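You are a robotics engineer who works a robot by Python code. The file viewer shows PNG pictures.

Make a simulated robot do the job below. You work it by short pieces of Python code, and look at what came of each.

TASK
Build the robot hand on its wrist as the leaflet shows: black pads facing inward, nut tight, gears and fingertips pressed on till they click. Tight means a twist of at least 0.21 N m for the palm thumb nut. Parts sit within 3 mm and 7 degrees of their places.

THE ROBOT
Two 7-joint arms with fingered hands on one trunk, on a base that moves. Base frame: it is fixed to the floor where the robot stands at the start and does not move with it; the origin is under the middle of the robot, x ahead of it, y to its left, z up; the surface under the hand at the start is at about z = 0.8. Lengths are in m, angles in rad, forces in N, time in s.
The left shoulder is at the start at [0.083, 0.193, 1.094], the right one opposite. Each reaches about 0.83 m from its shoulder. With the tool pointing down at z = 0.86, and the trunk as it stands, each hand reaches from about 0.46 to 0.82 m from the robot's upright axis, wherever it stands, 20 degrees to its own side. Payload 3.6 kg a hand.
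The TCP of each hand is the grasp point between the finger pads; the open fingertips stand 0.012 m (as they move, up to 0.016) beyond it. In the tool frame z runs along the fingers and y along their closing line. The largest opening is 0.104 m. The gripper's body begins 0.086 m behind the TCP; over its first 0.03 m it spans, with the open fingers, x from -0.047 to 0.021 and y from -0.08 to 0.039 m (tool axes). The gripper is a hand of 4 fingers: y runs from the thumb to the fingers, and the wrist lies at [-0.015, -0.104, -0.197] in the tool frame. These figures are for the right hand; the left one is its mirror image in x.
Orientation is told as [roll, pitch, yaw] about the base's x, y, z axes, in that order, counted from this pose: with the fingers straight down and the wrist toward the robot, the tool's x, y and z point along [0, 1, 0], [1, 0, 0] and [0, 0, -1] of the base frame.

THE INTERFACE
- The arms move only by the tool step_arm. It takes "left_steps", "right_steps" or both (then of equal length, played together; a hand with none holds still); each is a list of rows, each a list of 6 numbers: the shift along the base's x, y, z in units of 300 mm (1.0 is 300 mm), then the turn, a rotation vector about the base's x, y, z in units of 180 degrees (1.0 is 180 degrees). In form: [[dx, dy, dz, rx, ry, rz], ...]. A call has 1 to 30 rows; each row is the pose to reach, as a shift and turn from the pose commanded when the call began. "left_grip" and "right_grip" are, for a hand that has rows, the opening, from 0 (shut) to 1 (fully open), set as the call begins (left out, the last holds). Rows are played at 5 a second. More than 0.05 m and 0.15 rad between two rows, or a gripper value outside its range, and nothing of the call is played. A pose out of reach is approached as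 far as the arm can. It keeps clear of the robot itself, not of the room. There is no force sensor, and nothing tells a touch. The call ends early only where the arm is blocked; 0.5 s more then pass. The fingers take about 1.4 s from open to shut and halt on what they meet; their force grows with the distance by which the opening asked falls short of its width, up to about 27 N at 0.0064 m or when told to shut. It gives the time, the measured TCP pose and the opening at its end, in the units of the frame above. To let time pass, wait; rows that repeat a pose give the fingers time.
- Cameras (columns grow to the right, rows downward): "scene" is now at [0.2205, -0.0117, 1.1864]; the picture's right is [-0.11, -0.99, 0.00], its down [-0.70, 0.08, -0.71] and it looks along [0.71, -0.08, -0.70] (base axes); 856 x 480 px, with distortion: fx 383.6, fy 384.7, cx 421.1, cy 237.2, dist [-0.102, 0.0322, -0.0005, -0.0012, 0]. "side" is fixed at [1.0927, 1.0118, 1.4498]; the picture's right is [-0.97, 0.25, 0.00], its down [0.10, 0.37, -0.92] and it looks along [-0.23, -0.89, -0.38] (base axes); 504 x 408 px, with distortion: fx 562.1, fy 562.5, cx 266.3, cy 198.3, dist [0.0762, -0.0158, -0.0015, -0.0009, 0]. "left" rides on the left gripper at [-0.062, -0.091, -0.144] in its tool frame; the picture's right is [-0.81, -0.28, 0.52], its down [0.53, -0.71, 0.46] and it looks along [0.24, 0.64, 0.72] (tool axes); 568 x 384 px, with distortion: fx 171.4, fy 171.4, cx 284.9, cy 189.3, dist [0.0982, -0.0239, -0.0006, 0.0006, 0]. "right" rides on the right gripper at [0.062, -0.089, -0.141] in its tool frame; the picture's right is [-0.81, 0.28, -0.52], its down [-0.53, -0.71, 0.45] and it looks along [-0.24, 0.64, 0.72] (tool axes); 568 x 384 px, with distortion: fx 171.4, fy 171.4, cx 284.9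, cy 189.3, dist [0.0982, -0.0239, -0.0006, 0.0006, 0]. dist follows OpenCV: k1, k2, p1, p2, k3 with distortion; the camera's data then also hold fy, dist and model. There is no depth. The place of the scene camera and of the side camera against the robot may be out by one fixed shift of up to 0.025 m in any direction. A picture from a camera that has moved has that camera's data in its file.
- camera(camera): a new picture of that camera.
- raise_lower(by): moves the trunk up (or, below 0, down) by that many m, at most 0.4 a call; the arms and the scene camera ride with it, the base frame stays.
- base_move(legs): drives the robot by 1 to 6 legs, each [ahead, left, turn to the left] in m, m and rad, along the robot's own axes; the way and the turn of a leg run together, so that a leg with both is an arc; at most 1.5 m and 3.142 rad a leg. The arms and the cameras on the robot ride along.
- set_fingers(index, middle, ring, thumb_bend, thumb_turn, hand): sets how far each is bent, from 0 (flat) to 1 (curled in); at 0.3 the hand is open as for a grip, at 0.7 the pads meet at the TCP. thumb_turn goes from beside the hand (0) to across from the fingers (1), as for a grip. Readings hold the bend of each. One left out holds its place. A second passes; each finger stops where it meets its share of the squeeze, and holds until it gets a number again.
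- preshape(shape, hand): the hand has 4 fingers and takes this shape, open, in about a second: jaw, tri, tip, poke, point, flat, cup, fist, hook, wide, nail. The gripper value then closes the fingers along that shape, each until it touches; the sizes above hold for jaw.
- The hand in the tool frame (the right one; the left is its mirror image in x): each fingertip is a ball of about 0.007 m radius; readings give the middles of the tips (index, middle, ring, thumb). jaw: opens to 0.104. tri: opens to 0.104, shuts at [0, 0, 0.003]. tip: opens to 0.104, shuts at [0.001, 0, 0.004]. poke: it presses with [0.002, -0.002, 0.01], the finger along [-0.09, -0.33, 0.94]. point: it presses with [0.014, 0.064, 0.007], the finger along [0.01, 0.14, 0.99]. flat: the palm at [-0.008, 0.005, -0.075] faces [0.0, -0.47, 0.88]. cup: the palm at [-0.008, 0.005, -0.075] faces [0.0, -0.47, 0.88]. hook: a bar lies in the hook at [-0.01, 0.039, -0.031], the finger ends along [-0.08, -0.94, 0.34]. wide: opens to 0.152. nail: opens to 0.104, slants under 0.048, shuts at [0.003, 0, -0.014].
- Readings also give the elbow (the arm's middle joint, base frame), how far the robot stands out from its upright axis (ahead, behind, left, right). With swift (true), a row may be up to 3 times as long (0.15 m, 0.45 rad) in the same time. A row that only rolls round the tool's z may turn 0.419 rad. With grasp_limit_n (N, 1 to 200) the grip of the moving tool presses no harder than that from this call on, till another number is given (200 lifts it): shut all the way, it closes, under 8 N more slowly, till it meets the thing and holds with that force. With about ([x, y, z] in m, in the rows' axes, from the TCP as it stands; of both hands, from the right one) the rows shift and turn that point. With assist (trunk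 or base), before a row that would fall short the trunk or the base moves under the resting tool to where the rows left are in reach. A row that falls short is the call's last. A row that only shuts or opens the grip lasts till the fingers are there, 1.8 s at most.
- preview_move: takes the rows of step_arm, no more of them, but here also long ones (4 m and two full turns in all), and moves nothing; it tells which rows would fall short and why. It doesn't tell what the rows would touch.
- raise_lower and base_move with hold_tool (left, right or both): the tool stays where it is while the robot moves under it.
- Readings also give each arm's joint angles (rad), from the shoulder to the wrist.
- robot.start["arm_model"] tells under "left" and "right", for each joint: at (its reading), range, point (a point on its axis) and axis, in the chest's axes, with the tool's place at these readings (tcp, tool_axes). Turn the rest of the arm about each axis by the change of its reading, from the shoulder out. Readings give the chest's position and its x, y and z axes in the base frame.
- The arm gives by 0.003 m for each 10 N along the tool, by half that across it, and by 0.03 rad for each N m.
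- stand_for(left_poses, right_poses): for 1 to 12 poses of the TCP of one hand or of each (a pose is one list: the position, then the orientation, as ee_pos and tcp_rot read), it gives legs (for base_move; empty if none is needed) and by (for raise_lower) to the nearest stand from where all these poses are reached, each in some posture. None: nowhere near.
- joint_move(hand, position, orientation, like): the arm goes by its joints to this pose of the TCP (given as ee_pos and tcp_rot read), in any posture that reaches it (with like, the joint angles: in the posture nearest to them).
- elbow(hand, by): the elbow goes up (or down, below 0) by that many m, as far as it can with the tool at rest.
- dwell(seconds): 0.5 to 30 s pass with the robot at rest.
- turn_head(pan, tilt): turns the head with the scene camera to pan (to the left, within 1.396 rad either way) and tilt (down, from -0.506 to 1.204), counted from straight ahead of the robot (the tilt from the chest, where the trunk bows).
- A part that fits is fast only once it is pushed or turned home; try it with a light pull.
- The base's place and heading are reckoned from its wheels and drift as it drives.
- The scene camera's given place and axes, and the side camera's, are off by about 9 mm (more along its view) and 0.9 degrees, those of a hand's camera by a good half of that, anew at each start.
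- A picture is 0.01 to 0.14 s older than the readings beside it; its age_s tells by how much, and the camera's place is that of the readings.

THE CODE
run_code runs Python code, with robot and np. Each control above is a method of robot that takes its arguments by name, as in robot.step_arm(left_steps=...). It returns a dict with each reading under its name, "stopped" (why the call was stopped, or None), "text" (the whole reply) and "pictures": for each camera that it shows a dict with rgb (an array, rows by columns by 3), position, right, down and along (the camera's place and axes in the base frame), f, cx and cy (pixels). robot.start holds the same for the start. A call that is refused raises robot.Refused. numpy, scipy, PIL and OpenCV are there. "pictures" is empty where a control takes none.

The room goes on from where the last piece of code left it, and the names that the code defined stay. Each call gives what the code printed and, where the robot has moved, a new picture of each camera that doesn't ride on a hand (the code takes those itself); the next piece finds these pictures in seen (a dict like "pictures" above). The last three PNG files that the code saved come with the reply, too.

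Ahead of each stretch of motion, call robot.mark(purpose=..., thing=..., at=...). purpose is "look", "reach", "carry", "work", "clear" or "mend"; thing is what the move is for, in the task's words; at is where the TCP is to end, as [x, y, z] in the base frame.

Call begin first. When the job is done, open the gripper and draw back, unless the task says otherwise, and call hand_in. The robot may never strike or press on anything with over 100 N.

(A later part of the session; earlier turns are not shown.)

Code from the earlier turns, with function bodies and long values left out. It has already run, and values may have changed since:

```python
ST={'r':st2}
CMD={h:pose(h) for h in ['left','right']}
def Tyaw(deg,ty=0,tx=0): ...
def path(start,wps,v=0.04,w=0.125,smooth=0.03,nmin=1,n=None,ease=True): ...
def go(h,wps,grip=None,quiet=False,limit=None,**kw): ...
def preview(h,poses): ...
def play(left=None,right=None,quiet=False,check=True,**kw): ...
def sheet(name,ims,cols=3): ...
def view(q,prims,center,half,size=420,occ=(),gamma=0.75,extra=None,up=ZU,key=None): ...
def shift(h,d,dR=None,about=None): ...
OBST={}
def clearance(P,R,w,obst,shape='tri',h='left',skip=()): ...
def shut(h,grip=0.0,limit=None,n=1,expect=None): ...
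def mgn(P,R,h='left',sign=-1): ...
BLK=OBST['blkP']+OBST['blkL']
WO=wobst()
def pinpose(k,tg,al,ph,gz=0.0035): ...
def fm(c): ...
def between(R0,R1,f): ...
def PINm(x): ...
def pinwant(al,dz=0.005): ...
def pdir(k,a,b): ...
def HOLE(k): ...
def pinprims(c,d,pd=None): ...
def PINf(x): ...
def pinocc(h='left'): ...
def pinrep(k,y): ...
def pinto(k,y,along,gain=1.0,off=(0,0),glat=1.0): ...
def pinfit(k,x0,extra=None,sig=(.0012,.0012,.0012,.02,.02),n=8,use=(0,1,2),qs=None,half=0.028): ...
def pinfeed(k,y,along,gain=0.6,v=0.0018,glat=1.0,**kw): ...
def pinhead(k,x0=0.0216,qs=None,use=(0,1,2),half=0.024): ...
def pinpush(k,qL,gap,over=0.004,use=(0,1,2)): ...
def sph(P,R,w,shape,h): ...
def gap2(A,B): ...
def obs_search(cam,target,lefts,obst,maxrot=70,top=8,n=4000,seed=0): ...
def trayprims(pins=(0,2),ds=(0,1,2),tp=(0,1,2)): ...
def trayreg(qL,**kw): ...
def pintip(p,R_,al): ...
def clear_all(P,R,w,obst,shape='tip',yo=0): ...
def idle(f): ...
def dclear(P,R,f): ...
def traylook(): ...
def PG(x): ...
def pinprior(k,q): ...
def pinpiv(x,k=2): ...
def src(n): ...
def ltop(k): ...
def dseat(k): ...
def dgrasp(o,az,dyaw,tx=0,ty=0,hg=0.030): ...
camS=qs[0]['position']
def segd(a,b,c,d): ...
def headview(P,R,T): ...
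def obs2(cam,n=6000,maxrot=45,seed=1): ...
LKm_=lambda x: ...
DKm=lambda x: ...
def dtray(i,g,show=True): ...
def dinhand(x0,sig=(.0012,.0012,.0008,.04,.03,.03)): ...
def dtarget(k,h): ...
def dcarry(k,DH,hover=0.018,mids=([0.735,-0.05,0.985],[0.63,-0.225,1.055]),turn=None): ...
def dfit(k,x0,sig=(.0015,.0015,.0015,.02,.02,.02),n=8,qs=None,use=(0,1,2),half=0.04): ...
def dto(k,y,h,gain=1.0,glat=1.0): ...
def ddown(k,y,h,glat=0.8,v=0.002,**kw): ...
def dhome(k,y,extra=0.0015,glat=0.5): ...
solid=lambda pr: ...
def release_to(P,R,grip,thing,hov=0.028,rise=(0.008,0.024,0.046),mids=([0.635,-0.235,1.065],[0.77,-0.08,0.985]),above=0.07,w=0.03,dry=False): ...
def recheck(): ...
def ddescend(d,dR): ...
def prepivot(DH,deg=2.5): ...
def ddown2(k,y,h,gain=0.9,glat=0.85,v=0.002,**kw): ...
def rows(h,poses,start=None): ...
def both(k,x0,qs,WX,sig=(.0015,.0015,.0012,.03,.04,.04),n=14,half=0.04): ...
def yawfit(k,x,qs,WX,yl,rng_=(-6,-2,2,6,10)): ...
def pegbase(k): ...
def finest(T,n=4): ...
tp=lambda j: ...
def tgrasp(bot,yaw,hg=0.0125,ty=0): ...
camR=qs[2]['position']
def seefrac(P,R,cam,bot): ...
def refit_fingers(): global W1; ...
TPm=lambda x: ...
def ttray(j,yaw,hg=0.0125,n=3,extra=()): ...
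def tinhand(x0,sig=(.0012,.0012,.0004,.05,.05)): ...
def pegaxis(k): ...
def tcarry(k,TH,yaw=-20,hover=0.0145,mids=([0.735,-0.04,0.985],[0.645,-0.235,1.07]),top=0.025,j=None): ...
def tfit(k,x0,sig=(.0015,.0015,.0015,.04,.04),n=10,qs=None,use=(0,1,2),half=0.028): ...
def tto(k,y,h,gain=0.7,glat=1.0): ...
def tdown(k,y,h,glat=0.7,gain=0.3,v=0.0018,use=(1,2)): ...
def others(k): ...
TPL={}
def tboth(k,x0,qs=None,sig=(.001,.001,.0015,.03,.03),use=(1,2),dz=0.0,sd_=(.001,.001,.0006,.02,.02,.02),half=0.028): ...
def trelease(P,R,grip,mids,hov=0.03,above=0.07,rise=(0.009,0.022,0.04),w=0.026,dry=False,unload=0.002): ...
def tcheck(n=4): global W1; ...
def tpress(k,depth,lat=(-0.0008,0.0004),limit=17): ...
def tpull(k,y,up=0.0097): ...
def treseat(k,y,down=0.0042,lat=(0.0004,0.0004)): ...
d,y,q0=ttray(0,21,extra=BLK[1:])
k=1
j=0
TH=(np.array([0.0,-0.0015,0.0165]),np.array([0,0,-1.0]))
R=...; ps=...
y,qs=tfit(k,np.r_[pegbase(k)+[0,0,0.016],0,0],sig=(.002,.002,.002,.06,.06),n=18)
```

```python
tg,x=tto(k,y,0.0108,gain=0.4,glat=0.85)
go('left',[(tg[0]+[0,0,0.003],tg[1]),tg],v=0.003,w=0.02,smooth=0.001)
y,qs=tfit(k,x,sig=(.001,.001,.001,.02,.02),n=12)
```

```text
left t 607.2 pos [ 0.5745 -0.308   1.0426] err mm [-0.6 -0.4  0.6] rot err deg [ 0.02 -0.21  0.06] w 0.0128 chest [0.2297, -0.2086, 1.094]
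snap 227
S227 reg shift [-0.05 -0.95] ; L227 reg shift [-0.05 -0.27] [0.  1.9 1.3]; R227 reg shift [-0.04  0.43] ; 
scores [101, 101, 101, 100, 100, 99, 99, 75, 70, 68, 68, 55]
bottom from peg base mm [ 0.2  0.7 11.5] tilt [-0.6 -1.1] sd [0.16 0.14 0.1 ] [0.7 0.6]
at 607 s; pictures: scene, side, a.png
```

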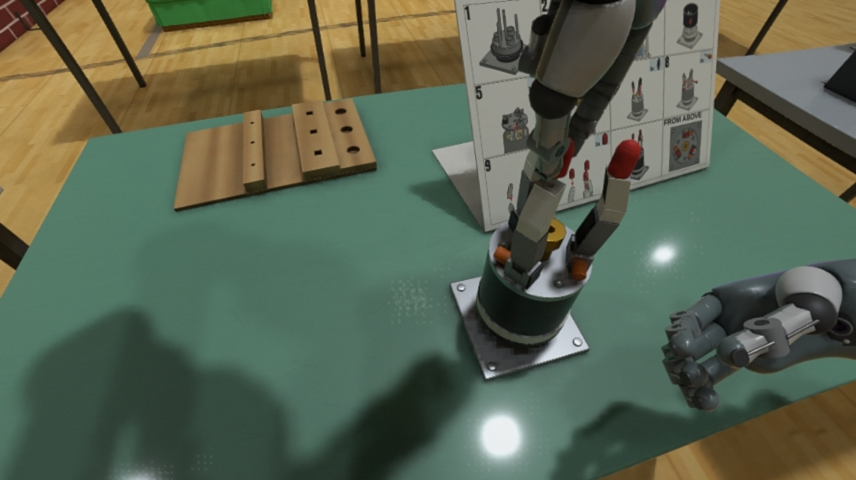

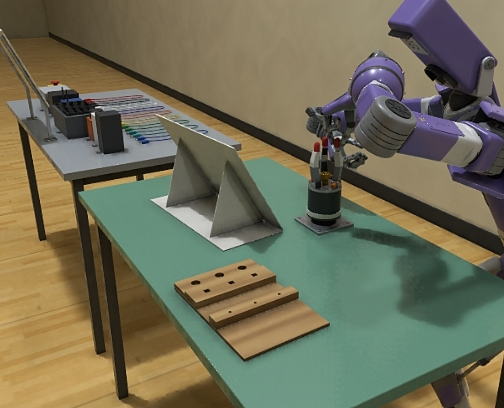

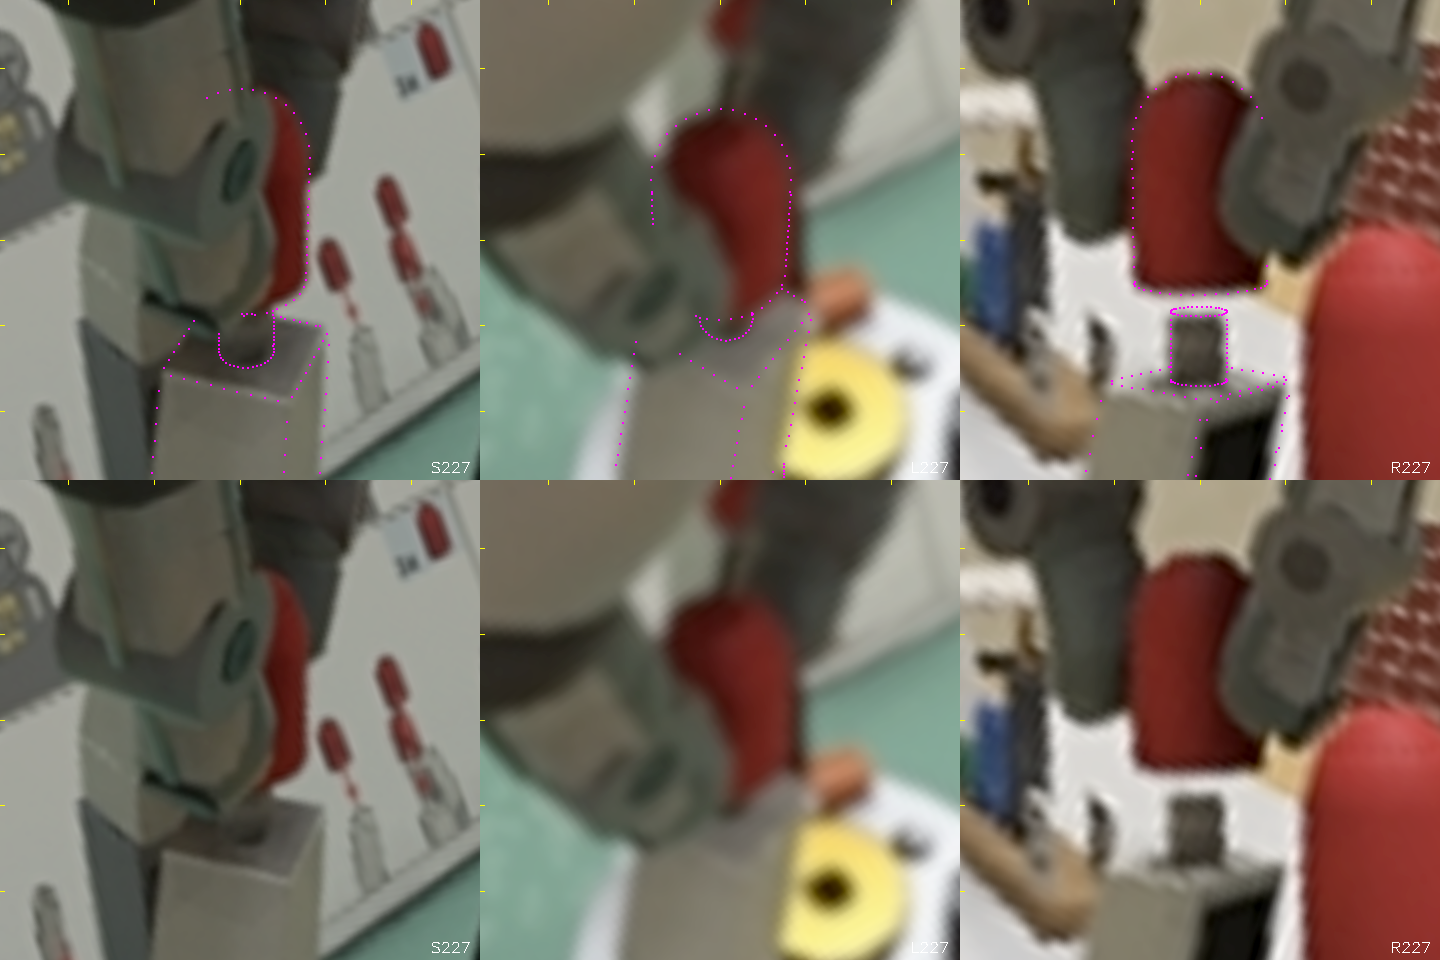

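```python
t1,_=tto(k,y,0.0105,0.3,0.7);t2,x=tto(k,y,0.0052,0.3,0.7)
play(left=[t1]+path(t1,[t2],v=0.0018,ease=False));print(ST['r']['left_fingertips'])
x[2]+=0.0015
y,yd,qs=tboth(k,x,use=(0,1,2),sd_=(.001,.001,.0003,.02,.02,.02))
```

```text
left t 608.2 pos [ 0.5746 -0.3086  1.0361] err mm [-0.3 -0.7  0.4] rot err deg [-0.21  0.19  0.11] w 0.0128 chest [0.2296, -0.2085, 1.094]
[[-0.0003, 0.0096, 0.0051], [0.0084, -0.0015, -0.0595], [0.0247, -0.0044, -0.0663], [-0.0011, -0.0155, 0.0016]]
snap 228
S228 reg shift [-0.07 -1.01] ; L228 reg shift [ 0.05 -0.79] [-0.   2.6  0.6]; R228 reg shift [-0.07  0.45] ; 
scores [236, 228, 227, 227, 227, 226, 225, 225, 224, 224, 224, 223]
scores [92, 91, 90, 89, 89, 89, 89, 89, 88, 88, 88, 88]
peg base moved [-0.3  0.1  0.1] link tilt [-0.2  1. ] link bottom up 0.1
tip bottom from peg base mm [-0.1  0.4  6.5] tilt [-0.1 -1.5] sd [0.17 0.19 0.1 ]
at 608 s; pictures: scene, side, a.png
```

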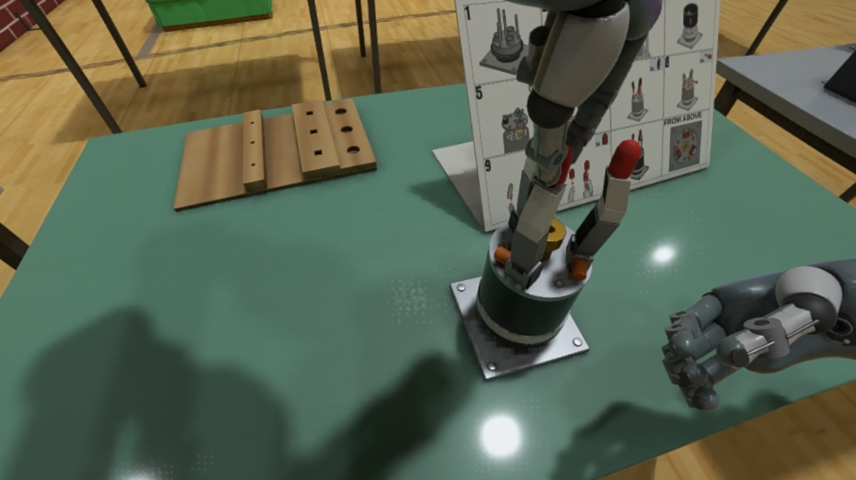

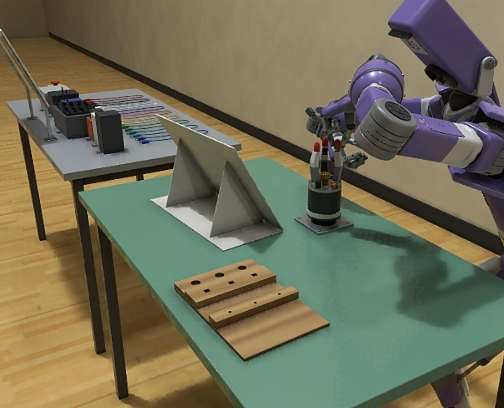

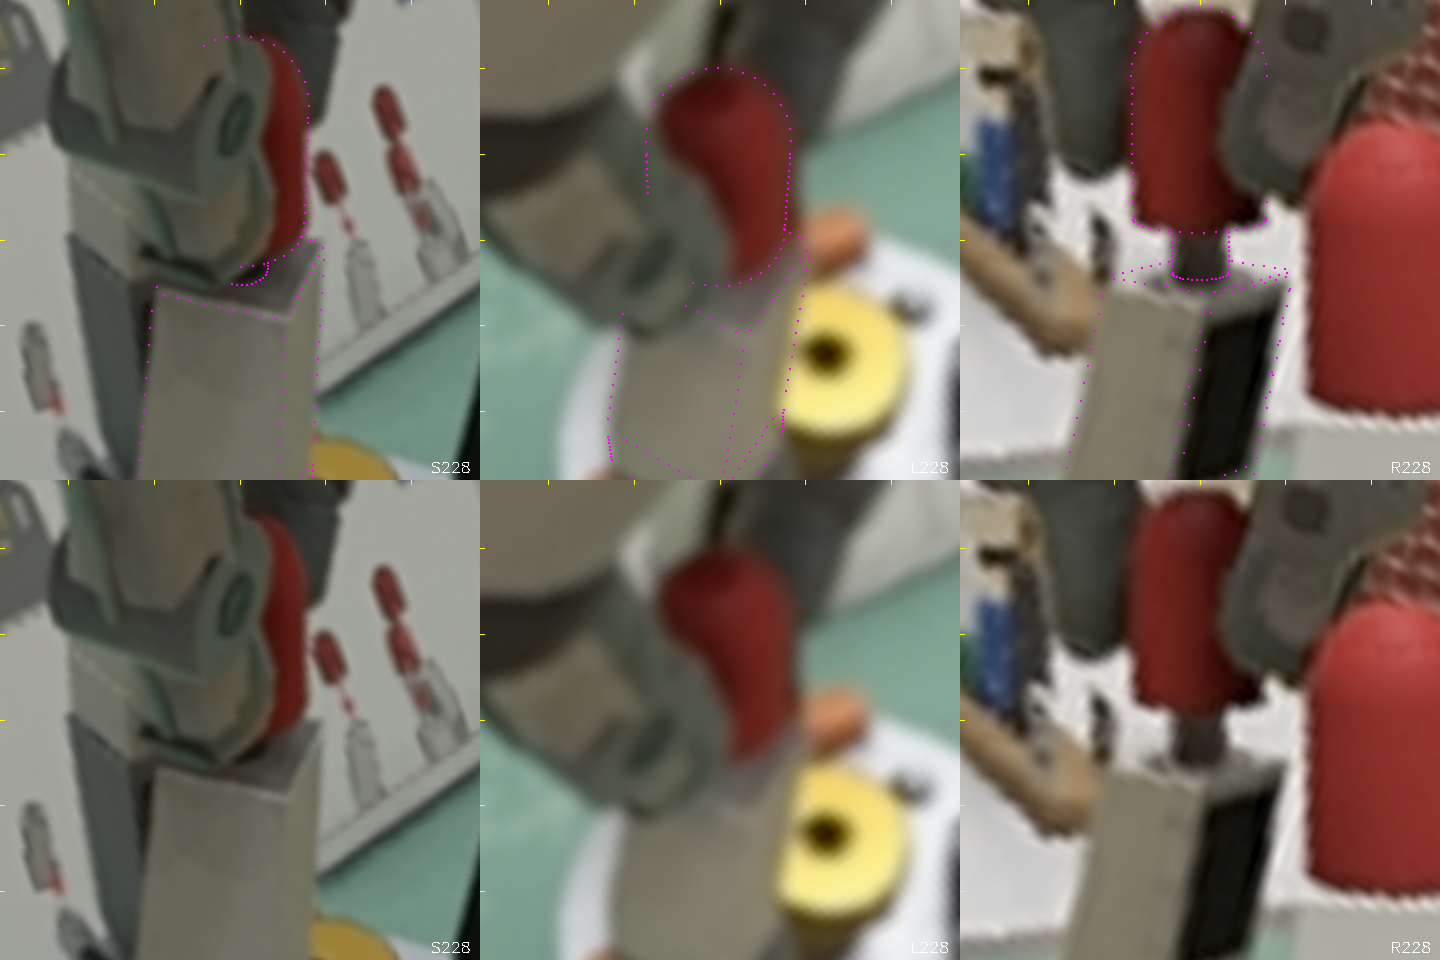

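```python
y,yd,qs=tpress(k,0.0125,lat=(-0.0004,0.0))
```

```text
left t 609.9 pos [ 0.5742 -0.3094  1.0287] err mm [-0.3 -1.5  5.5] rot err deg [-0.56 -0.11  0.16] w 0.0114 chest [0.2292, -0.2084, 1.0941]
[[-0.001, 0.011, 0.0041], [0.0084, -0.0015, -0.0595], [0.0247, -0.0044, -0.0663], [-0.0014, -0.0137, 0.0027]]
snap 229
S229 reg shift [-0.08 -1.  ] ; L229 reg shift [ 0.17 -1.  ] [ 0.6  3.  -0.5]; R229 reg shift [-0.01  0.52] ; 
scores [206, 206, 206, 201, 198, 192, 190, 189, 187, 183, 183, 175]
scores [71, 70, 70, 69, 67, 67, 65, 65, 64, 64, 64, 61]
peg base moved [ 0.6  0.1 -0. ] link tilt [0.7 0.5] link bottom up 0.1
tip bottom from peg base mm [-0.1 -0.3 -0. ] tilt [ 0.5 -1.1] sd [0.19 0.21 0.15]
at 610 s; pictures: scene, side, a.png
```

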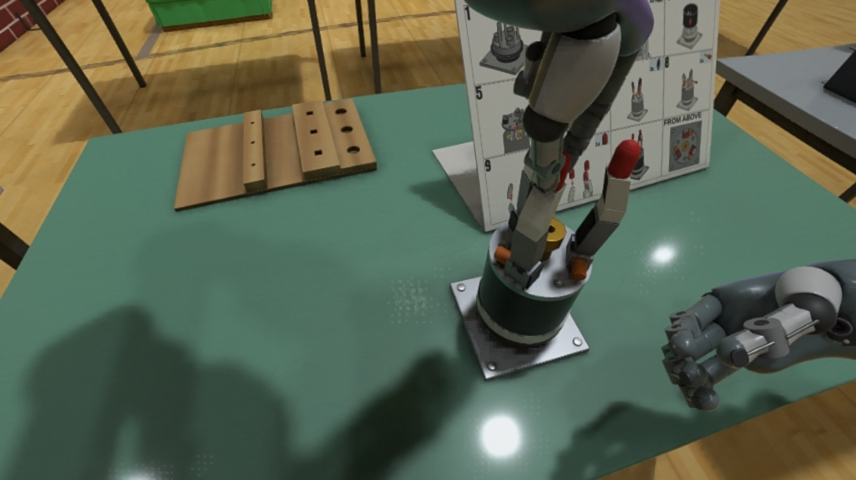

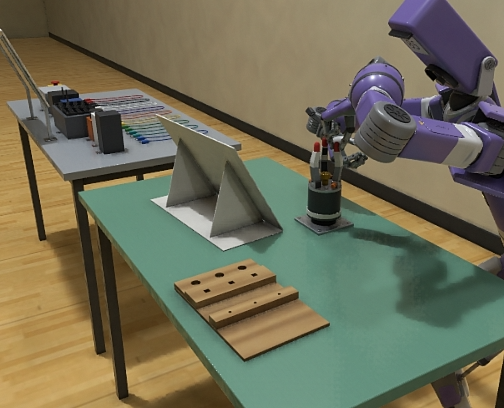

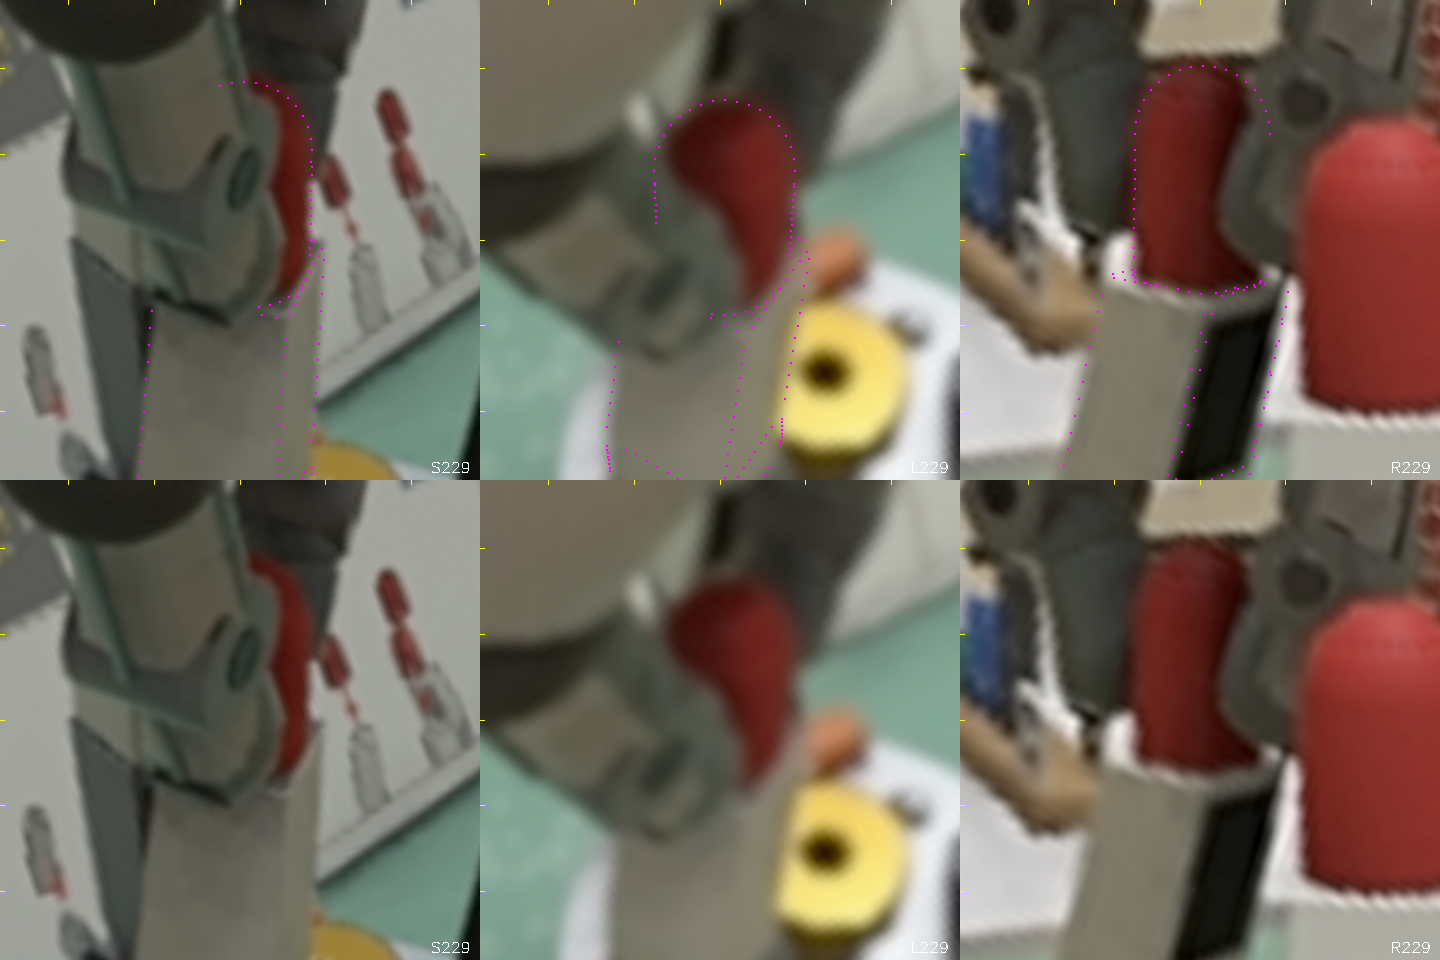

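```python
y2,yd,qs=tpull(k,y,up=0.009)
```

```text
left t 611.0 pos [ 0.5746 -0.3087  1.0322] err mm [-0.5 -0.8 -0. ] rot err deg [-0.    0.16  0.11] w 0.0105 chest [0.2297, -0.2086, 1.094]
[[-0.0008, 0.0097, 0.0039], [0.0084, -0.0015, -0.0595], [0.0247, -0.0044, -0.0663], [-0.0011, -0.0142, 0.0026]]
snap 230
S230 reg shift [-0.02 -1.02] ; L230 reg shift [0.69 0.15] [1.2 2.2 1. ]; R230 reg shift [-0.11  0.4 ] ; 
scores [213, 212, 212, 212, 212, 212, 212, 212, 212, 211, 211, 210]
scores [85, 84, 84, 82, 72, 71, 71, 68, 67, 65, 57, 47]
peg base moved [0.4 0.8 0.6] link tilt [1.5 1.1] link bottom up 0.7
tip bottom from peg base mm [-0.  -0.2  0.3] tilt [ 0.4 -1.9] sd [0.18 0.19 0.13]
tip rose 0.9
at 611 s; pictures: scene, side, a.png, b.png
```

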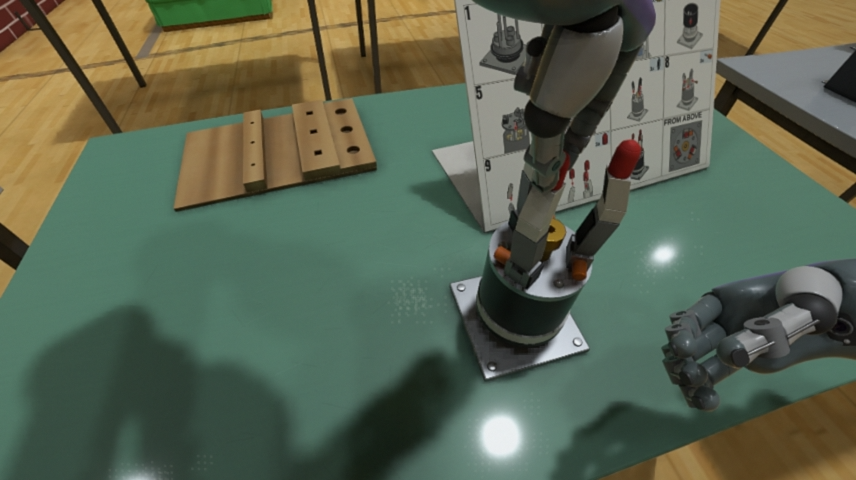

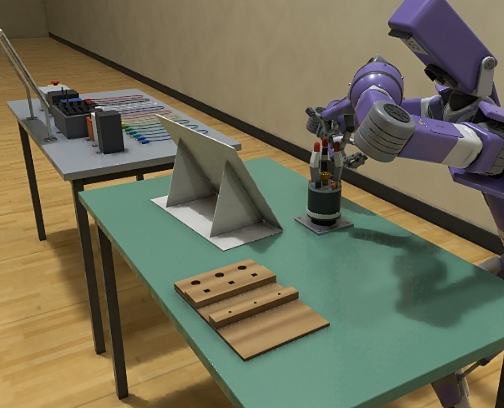

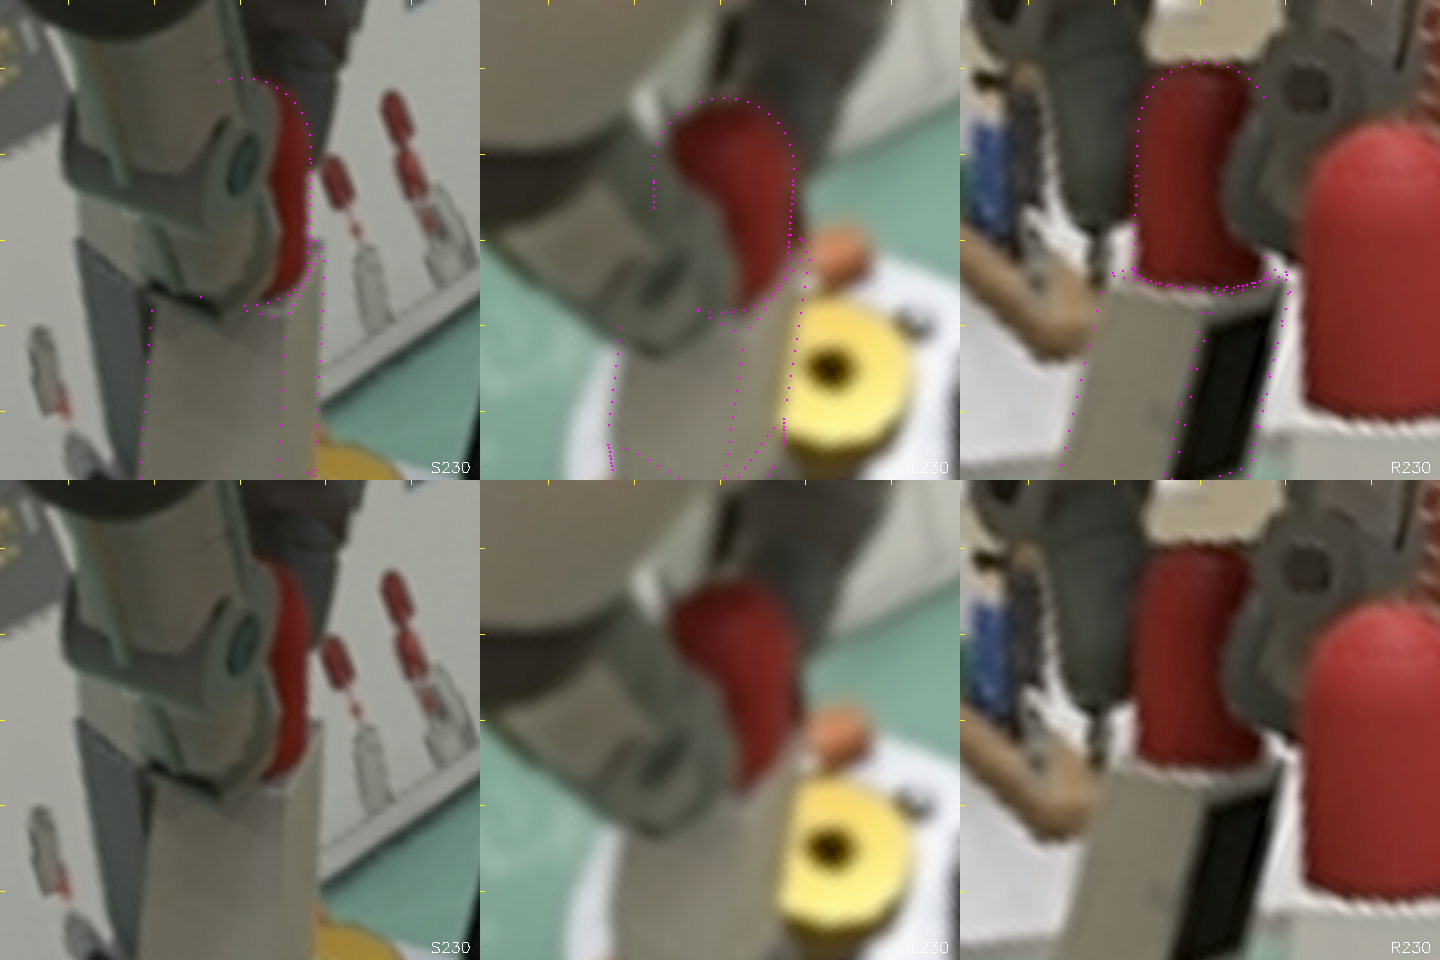

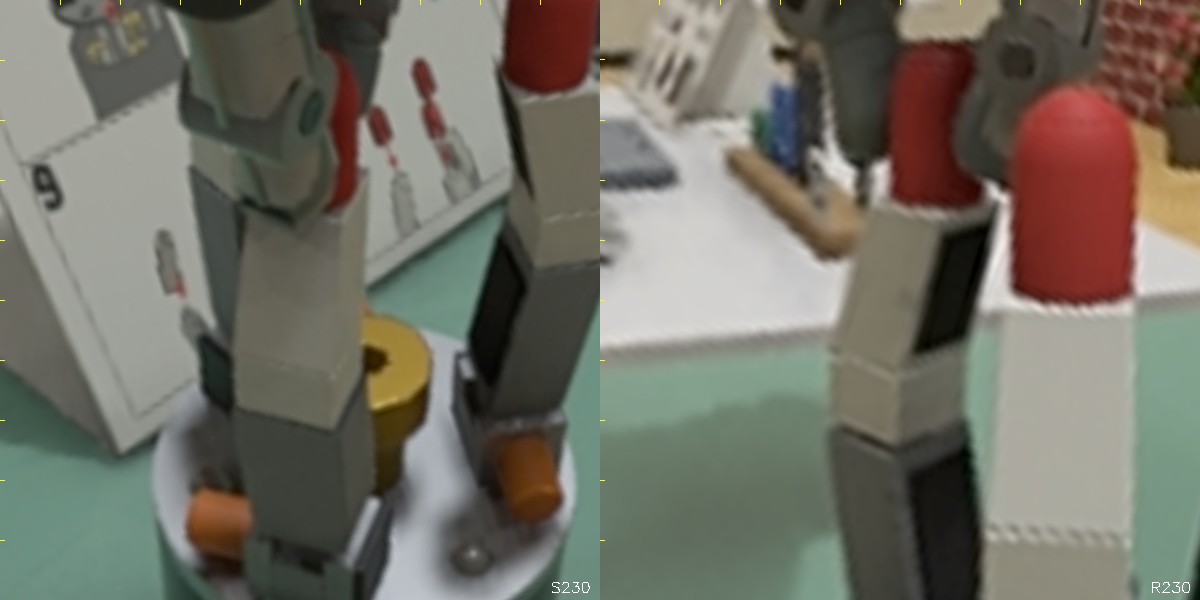

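```python
play(left=[shift('left',[0,0,0.002])]);print(ST['r']['left_fingertips'])
x=y2.copy();x[2]+=0.002
y2,yd,qs=tboth(k,x,sig=(.001,.001,.0015,.03,.03),use=(0,1,2),dz=0.0027,sd_=(.001,.001,.0012,.04,.02,.02))
sheet('b.png',[view(q,None,dseat(k)+[0,0,0.022],0.05,size=600,gamma=0.8) for q in (qs[0],qs[2])],2)
```

```text
left t 611.6 pos [ 0.5744 -0.3071  1.0344] err mm [-0.7  0.8  0.2] rot err deg [-0.    0.16  0.11] w 0.0104 chest [0.2297, -0.2086, 1.094]
[[-0.0004, 0.0104, 0.0041], [0.0084, -0.0015, -0.0595], [0.0247, -0.0044, -0.0663], [-0.0011, -0.0142, 0.0026]]
snap 231
S231 reg shift [-0.08 -0.97] ; L231 reg shift [-0.36  0.18] [-0.   1.2  0.5]; R231 reg shift [-0.07  0.44] ; 
scores [210, 210, 210, 210, 210, 209, 209, 209, 209, 209, 205, 136]
scores [100, 100, 100, 100, 99, 99, 98, 98, 77, 64, 61, 56]
peg base moved [0.8 1.3 3.7] link tilt [0.5 1.4] link bottom up 3.7
tip bottom from peg base mm [ 0.2 -0.1  0.4] tilt [ 0.6 -2.9] sd [0.17 0.15 0.1 ]
at 612 s; pictures: scene, side, a.png, b.png
```

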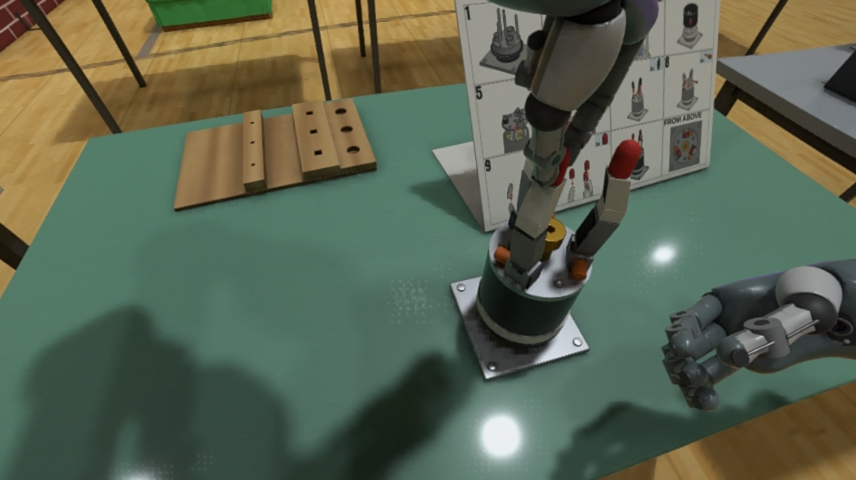

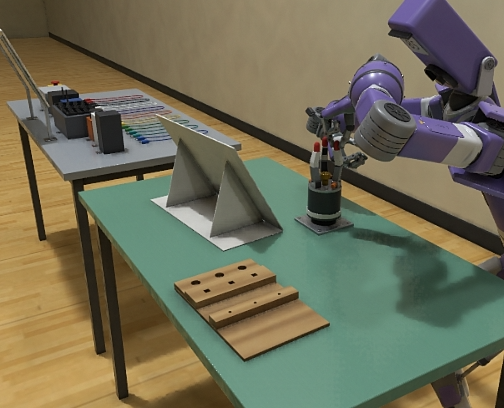

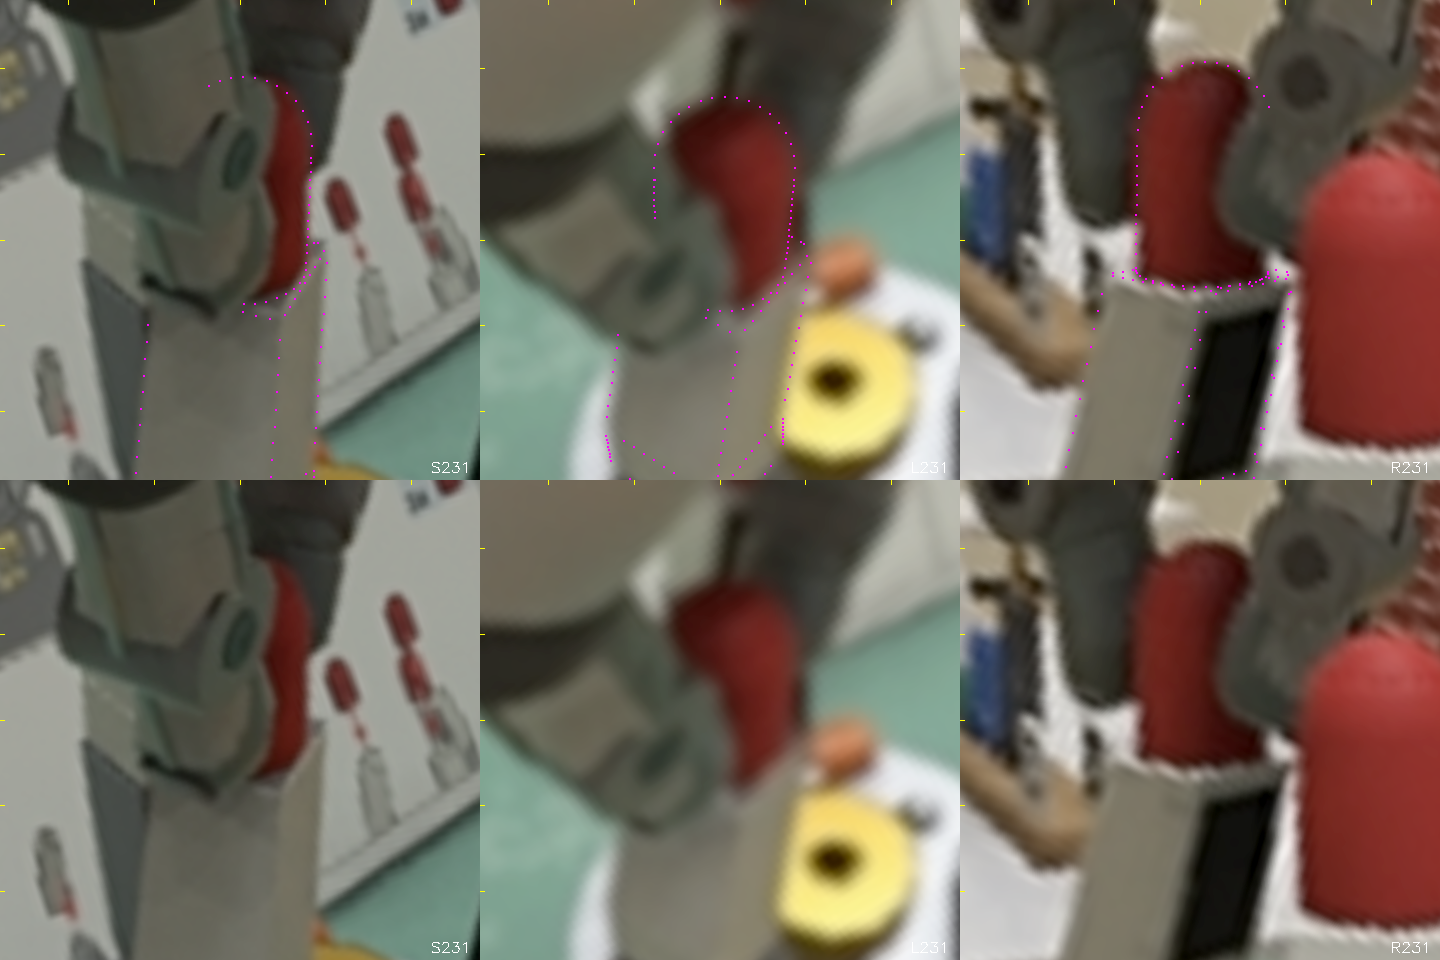

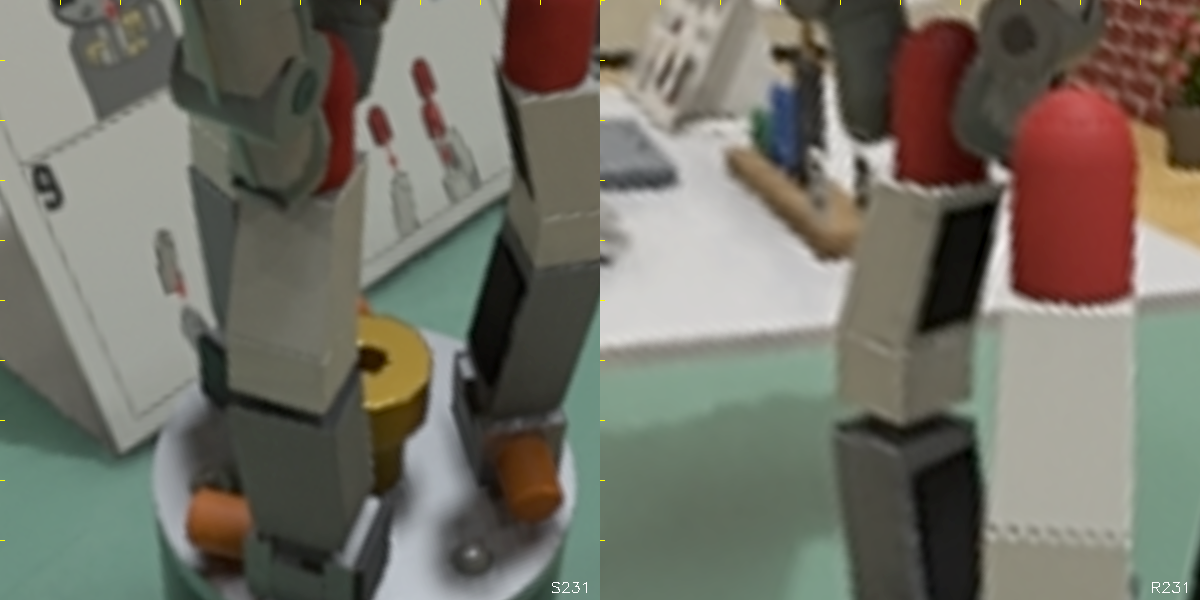

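```python
y,yd,qs=treseat(k,y,0.0053,lat=(-0.0008,-0.0009))
```

```text
left t 612.8 pos [ 0.573  -0.3093  1.0299] err mm [-1.3 -0.5  1. ] rot err deg [-0.32  0.06  0.11] w 0.0114 chest [0.2295, -0.2085, 1.094]
[[-0.0011, 0.0099, 0.004], [0.0084, -0.0015, -0.0595], [0.0247, -0.0044, -0.0663], [-0.0005, -0.0159, 0.0021]]
snap 232
S232 reg shift [-0.06 -1.02] ; L232 reg shift [-0.11 -0.81] [-0.5  2.7  1.5]; R232 reg shift [-0.07  0.46] ; 
scores [202, 200, 199, 198, 198, 197, 197, 195, 194, 194, 194, 189]
scores [78, 78, 77, 74, 74, 73, 73, 72, 72, 70, 70, 60]
peg base moved [0.2 0.6 0.1] link tilt [0.  1.3] link bottom up 0.1
tip bottom from peg base mm [-0.1  0.   0.3] tilt [ 0.3 -3.1] sd [0.19 0.21 0.14]
link turn -1.3182985355916248
at 613 s; pictures: scene, side, a.png, b.png
```

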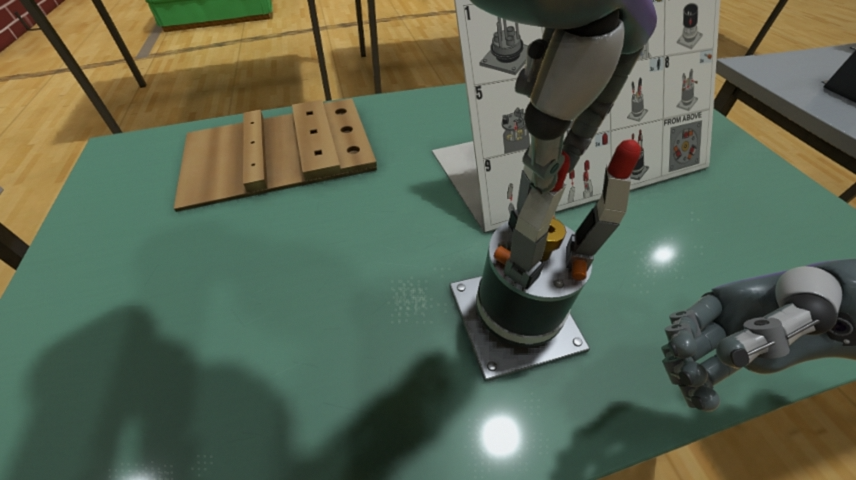

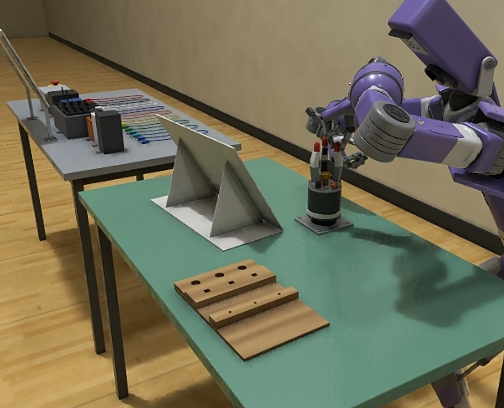

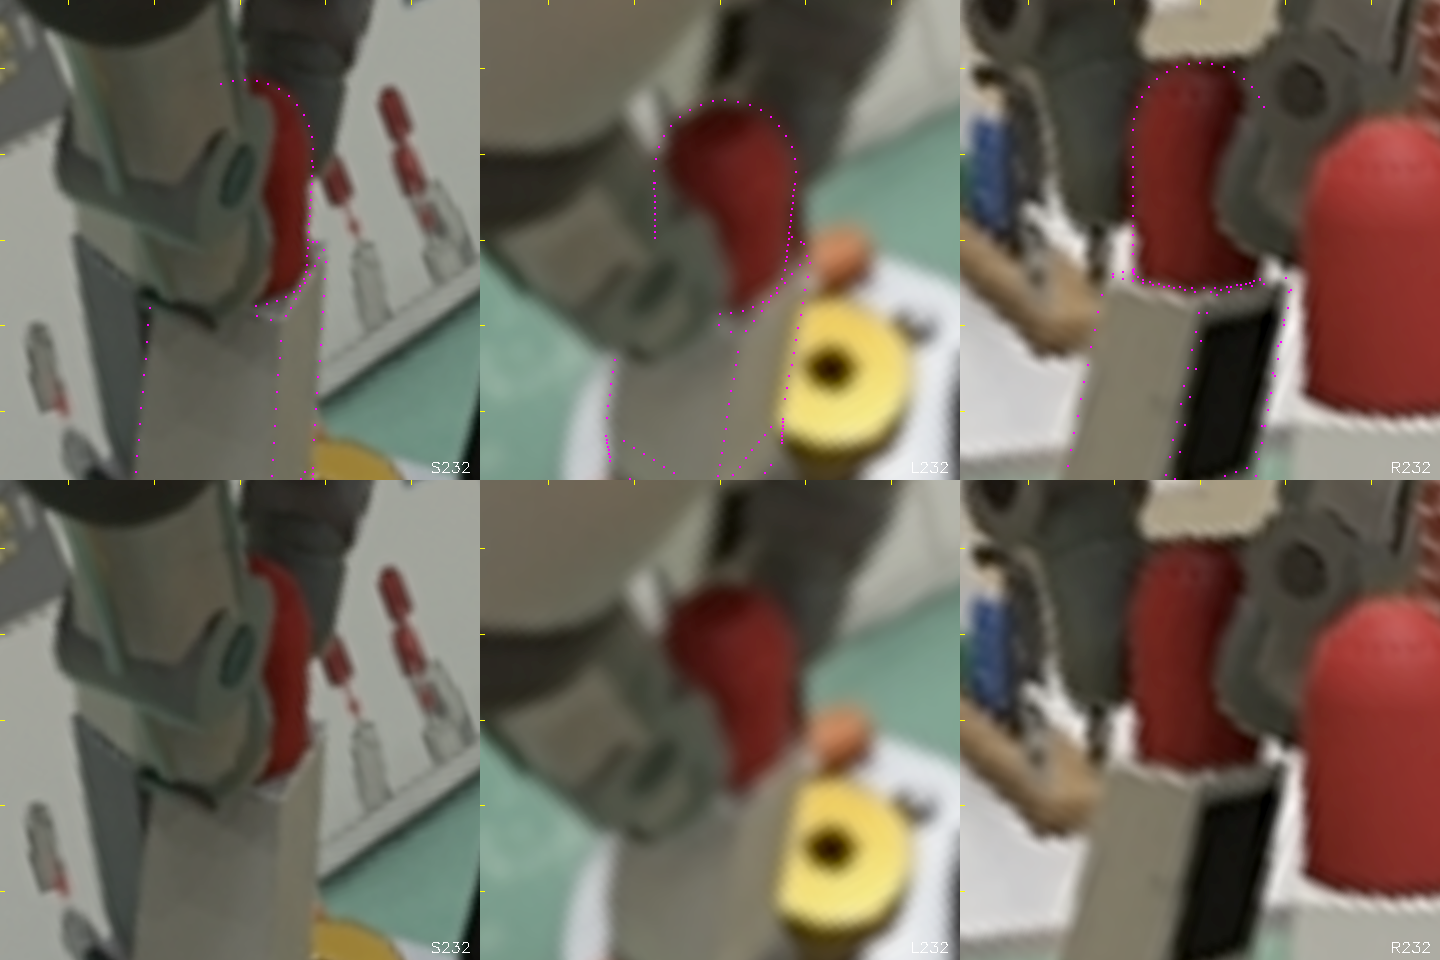

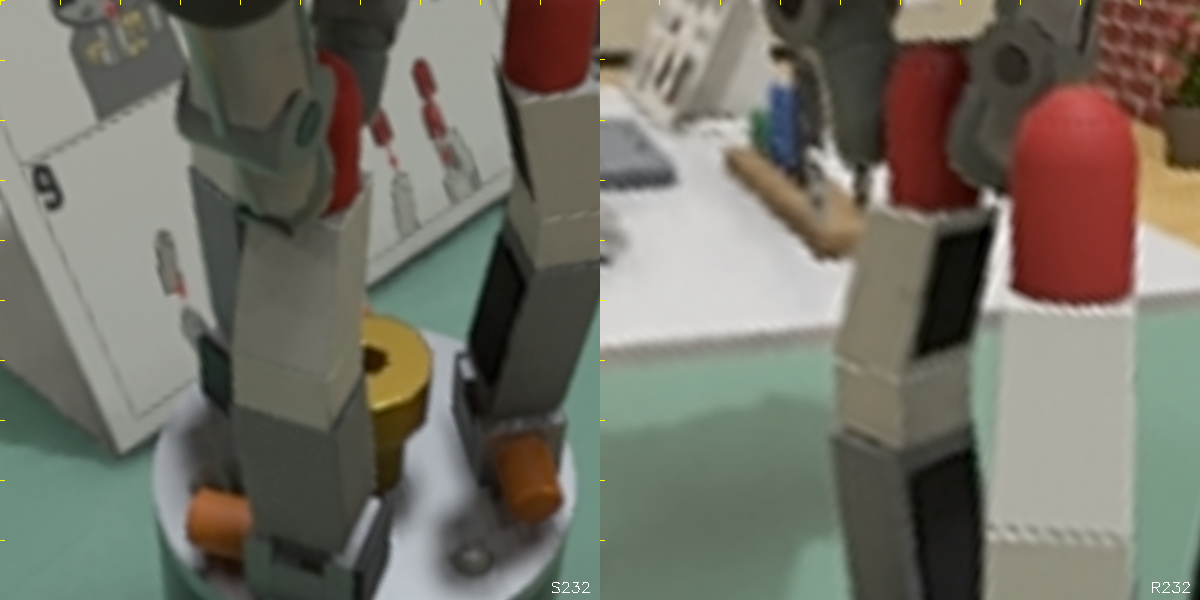

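```python
TPL[1]=np.r_[pegbase(1)+[0,0,0.0004],0,0]; WO['tB']=TPm(TPL[1])
obs={**WO,**OBST}
print(OBST.keys())
p0,R0=CMD['left']
up=[(p0+[0,0,z],R0) for z in (0.009,0.022,0.04)]
for w in (0.022,0.026,0.03):
    print(w,[fm(clearance(P_,R_,w,obs,'tip')) for P_,R_ in [(p0+[0,0,0.001],R0)]+up],[fm(clearance(P_,R_,w,obs,'tip',skip=('tB','dB'))) for P_,R_ in [(p0+[0,0,0.001],R0)]+up])
Rend=Tyaw(-30)
psb=path(up[-1],[(np.array([0.605,-0.25,1.085]),between(R0,Rend,0.2)),(np.array([0.66,-0.08,1.03]),Rend)],smooth=0.04)
print(len(psb))
for P_,R_ in psb: print(P_.round(3),fm(clearance(P_,R_,0.104,obs,'tip')),fm(clearance(P_,R_,0.03,obs,'tip')),mgn(P_,R_))
print(preview('left',up+psb)['text'])
```

```text
dict_keys(['blkP', 'blkL', 'tip1', 'table', 'leaf'])
0.022 [' 1.0tBB3', ' 1.0tBB3', ' 6.6tBB3', '21.3tBB3'] ['15.3tCC0', '17.5tCC0', '22.3tCC0', '30.4tCC0']
0.026 [' 3.0tBB3', ' 3.0tBB3', ' 8.1tBB3', '22.2tBB3'] ['14.7tCC0', '16.7tCC0', '21.1tCC0', '29.4tCC0']
0.03 [' 4.9tBB3', ' 5.0tBB3', ' 9.7tBB3', '23.2tBB3'] ['14.0tCC0', '16.1tCC0', '19.9tCC0', '28.5tCC0']
8
[ 0.583 -0.293  1.073] 24.1tAA0 28.7tAA0 0.28
[ 0.598 -0.263  1.08 ] 33.9tAA0 43.2tAA0 0.28
[ 0.611 -0.231  1.078] 56.7tAA0 67.7tAA0 0.26
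[ 0.622 -0.196  1.068] 87.3tAA0 98.4tAA0 0.22
[ 0.633 -0.163  1.057] 121.1tAA0 129.4tAA0 0.2
[ 0.644 -0.13   1.046] 154.6li00 161.7tAA0 0.18
[ 0.655 -0.097  1.035] 173.6lef0 194.4tAA0 0.19
[ 0.66 -0.08  1.03] 182.7lef0 208.9lef0 0.2
every row is in reach
left fingertips at the last pose, as now bent (base frame): [[0.667, -0.086, 1.026], [0.661, -0.072, 1.089], [0.668, -0.056, 1.096], [0.646, -0.073, 1.028]]
at 613 s; pictures: scene, side
```

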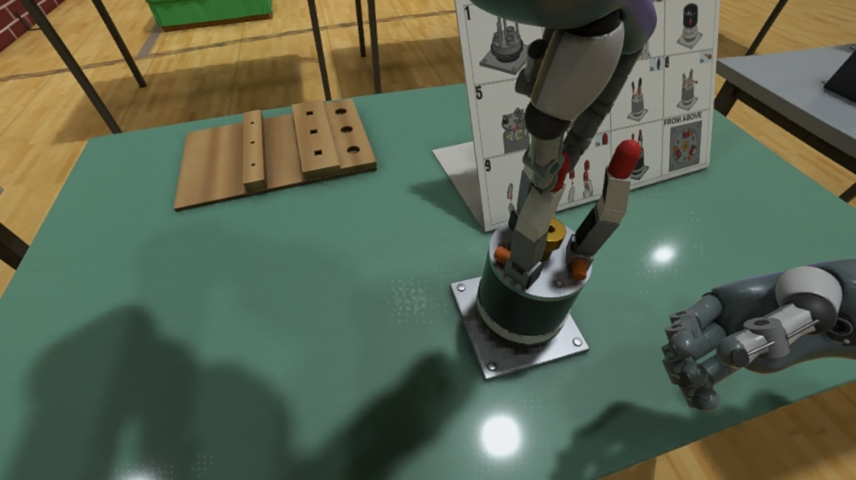

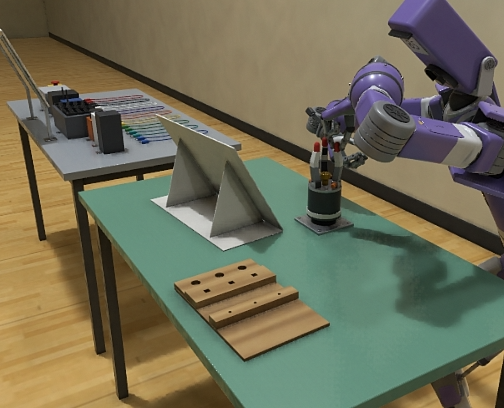

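```python
robot.mark(purpose='clear',thing='red fingertip',at=[0.66,-0.08,1.03])
play(left=[(p0+[0,0,0.0007],R0),(p0+[0,0,0.001],R0)]+up,left_grip=0.26,quiet=True)
r=play(left=psb,left_grip=1.0)
print(r['t'],r['left_grip_width'])
qS,qR=tcheck()
```

```text
left t 617.1 pos [ 0.6593 -0.0801  1.0297] err mm [-0.7 -0.1 -0.3] rot err deg [-0.03 -0.05 -0.14] w 0.0919 chest [0.2283, -0.2082, 1.0902]
617.1 0.0919
snap 233
S233 reg shift [ 0.19 -1.85] ; R233 reg shift [-0.14  0.01] ; 
scores [144, 140, 140, 139, 138, 137, 135, 134]
A white from nominal [-0.1  0.5 -0.7] rot [-0.5 -0.  -3.3] peg [ 0.6238 -0.3195  1.015 ]
scores [103, 103, 103, 103, 102, 102, 102, 62]
   tip from peg base [0.1 0.1 1.2] tilt [0.9 1. ]
scores [161, 161, 161, 161, 160, 159, 159, 159]
B white from nominal [-0.5 -0.1  0.4] rot [ 0.7  1.2 -0.6] peg [ 0.5718 -0.3076  1.0163]
scores [97, 96, 96, 96, 96, 96, 95, 95]
   tip from peg base [ 0.2 -0.3  0.5] tilt [-0.3  0.8]
scores [163, 162, 162, 162, 162, 161, 161, 161]
C white from nominal [-1.  -0.   1.6] rot [ 0.9 -0.7  2.2] peg [ 0.5866 -0.3583  1.0172]
scores [90, 88, 88, 87, 87, 87, 87, 65]
   tip from peg base [ 0.2 -0.   0.5] tilt [-0.7 -0.2]
at 624 s; pictures: scene, side, b.png
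```

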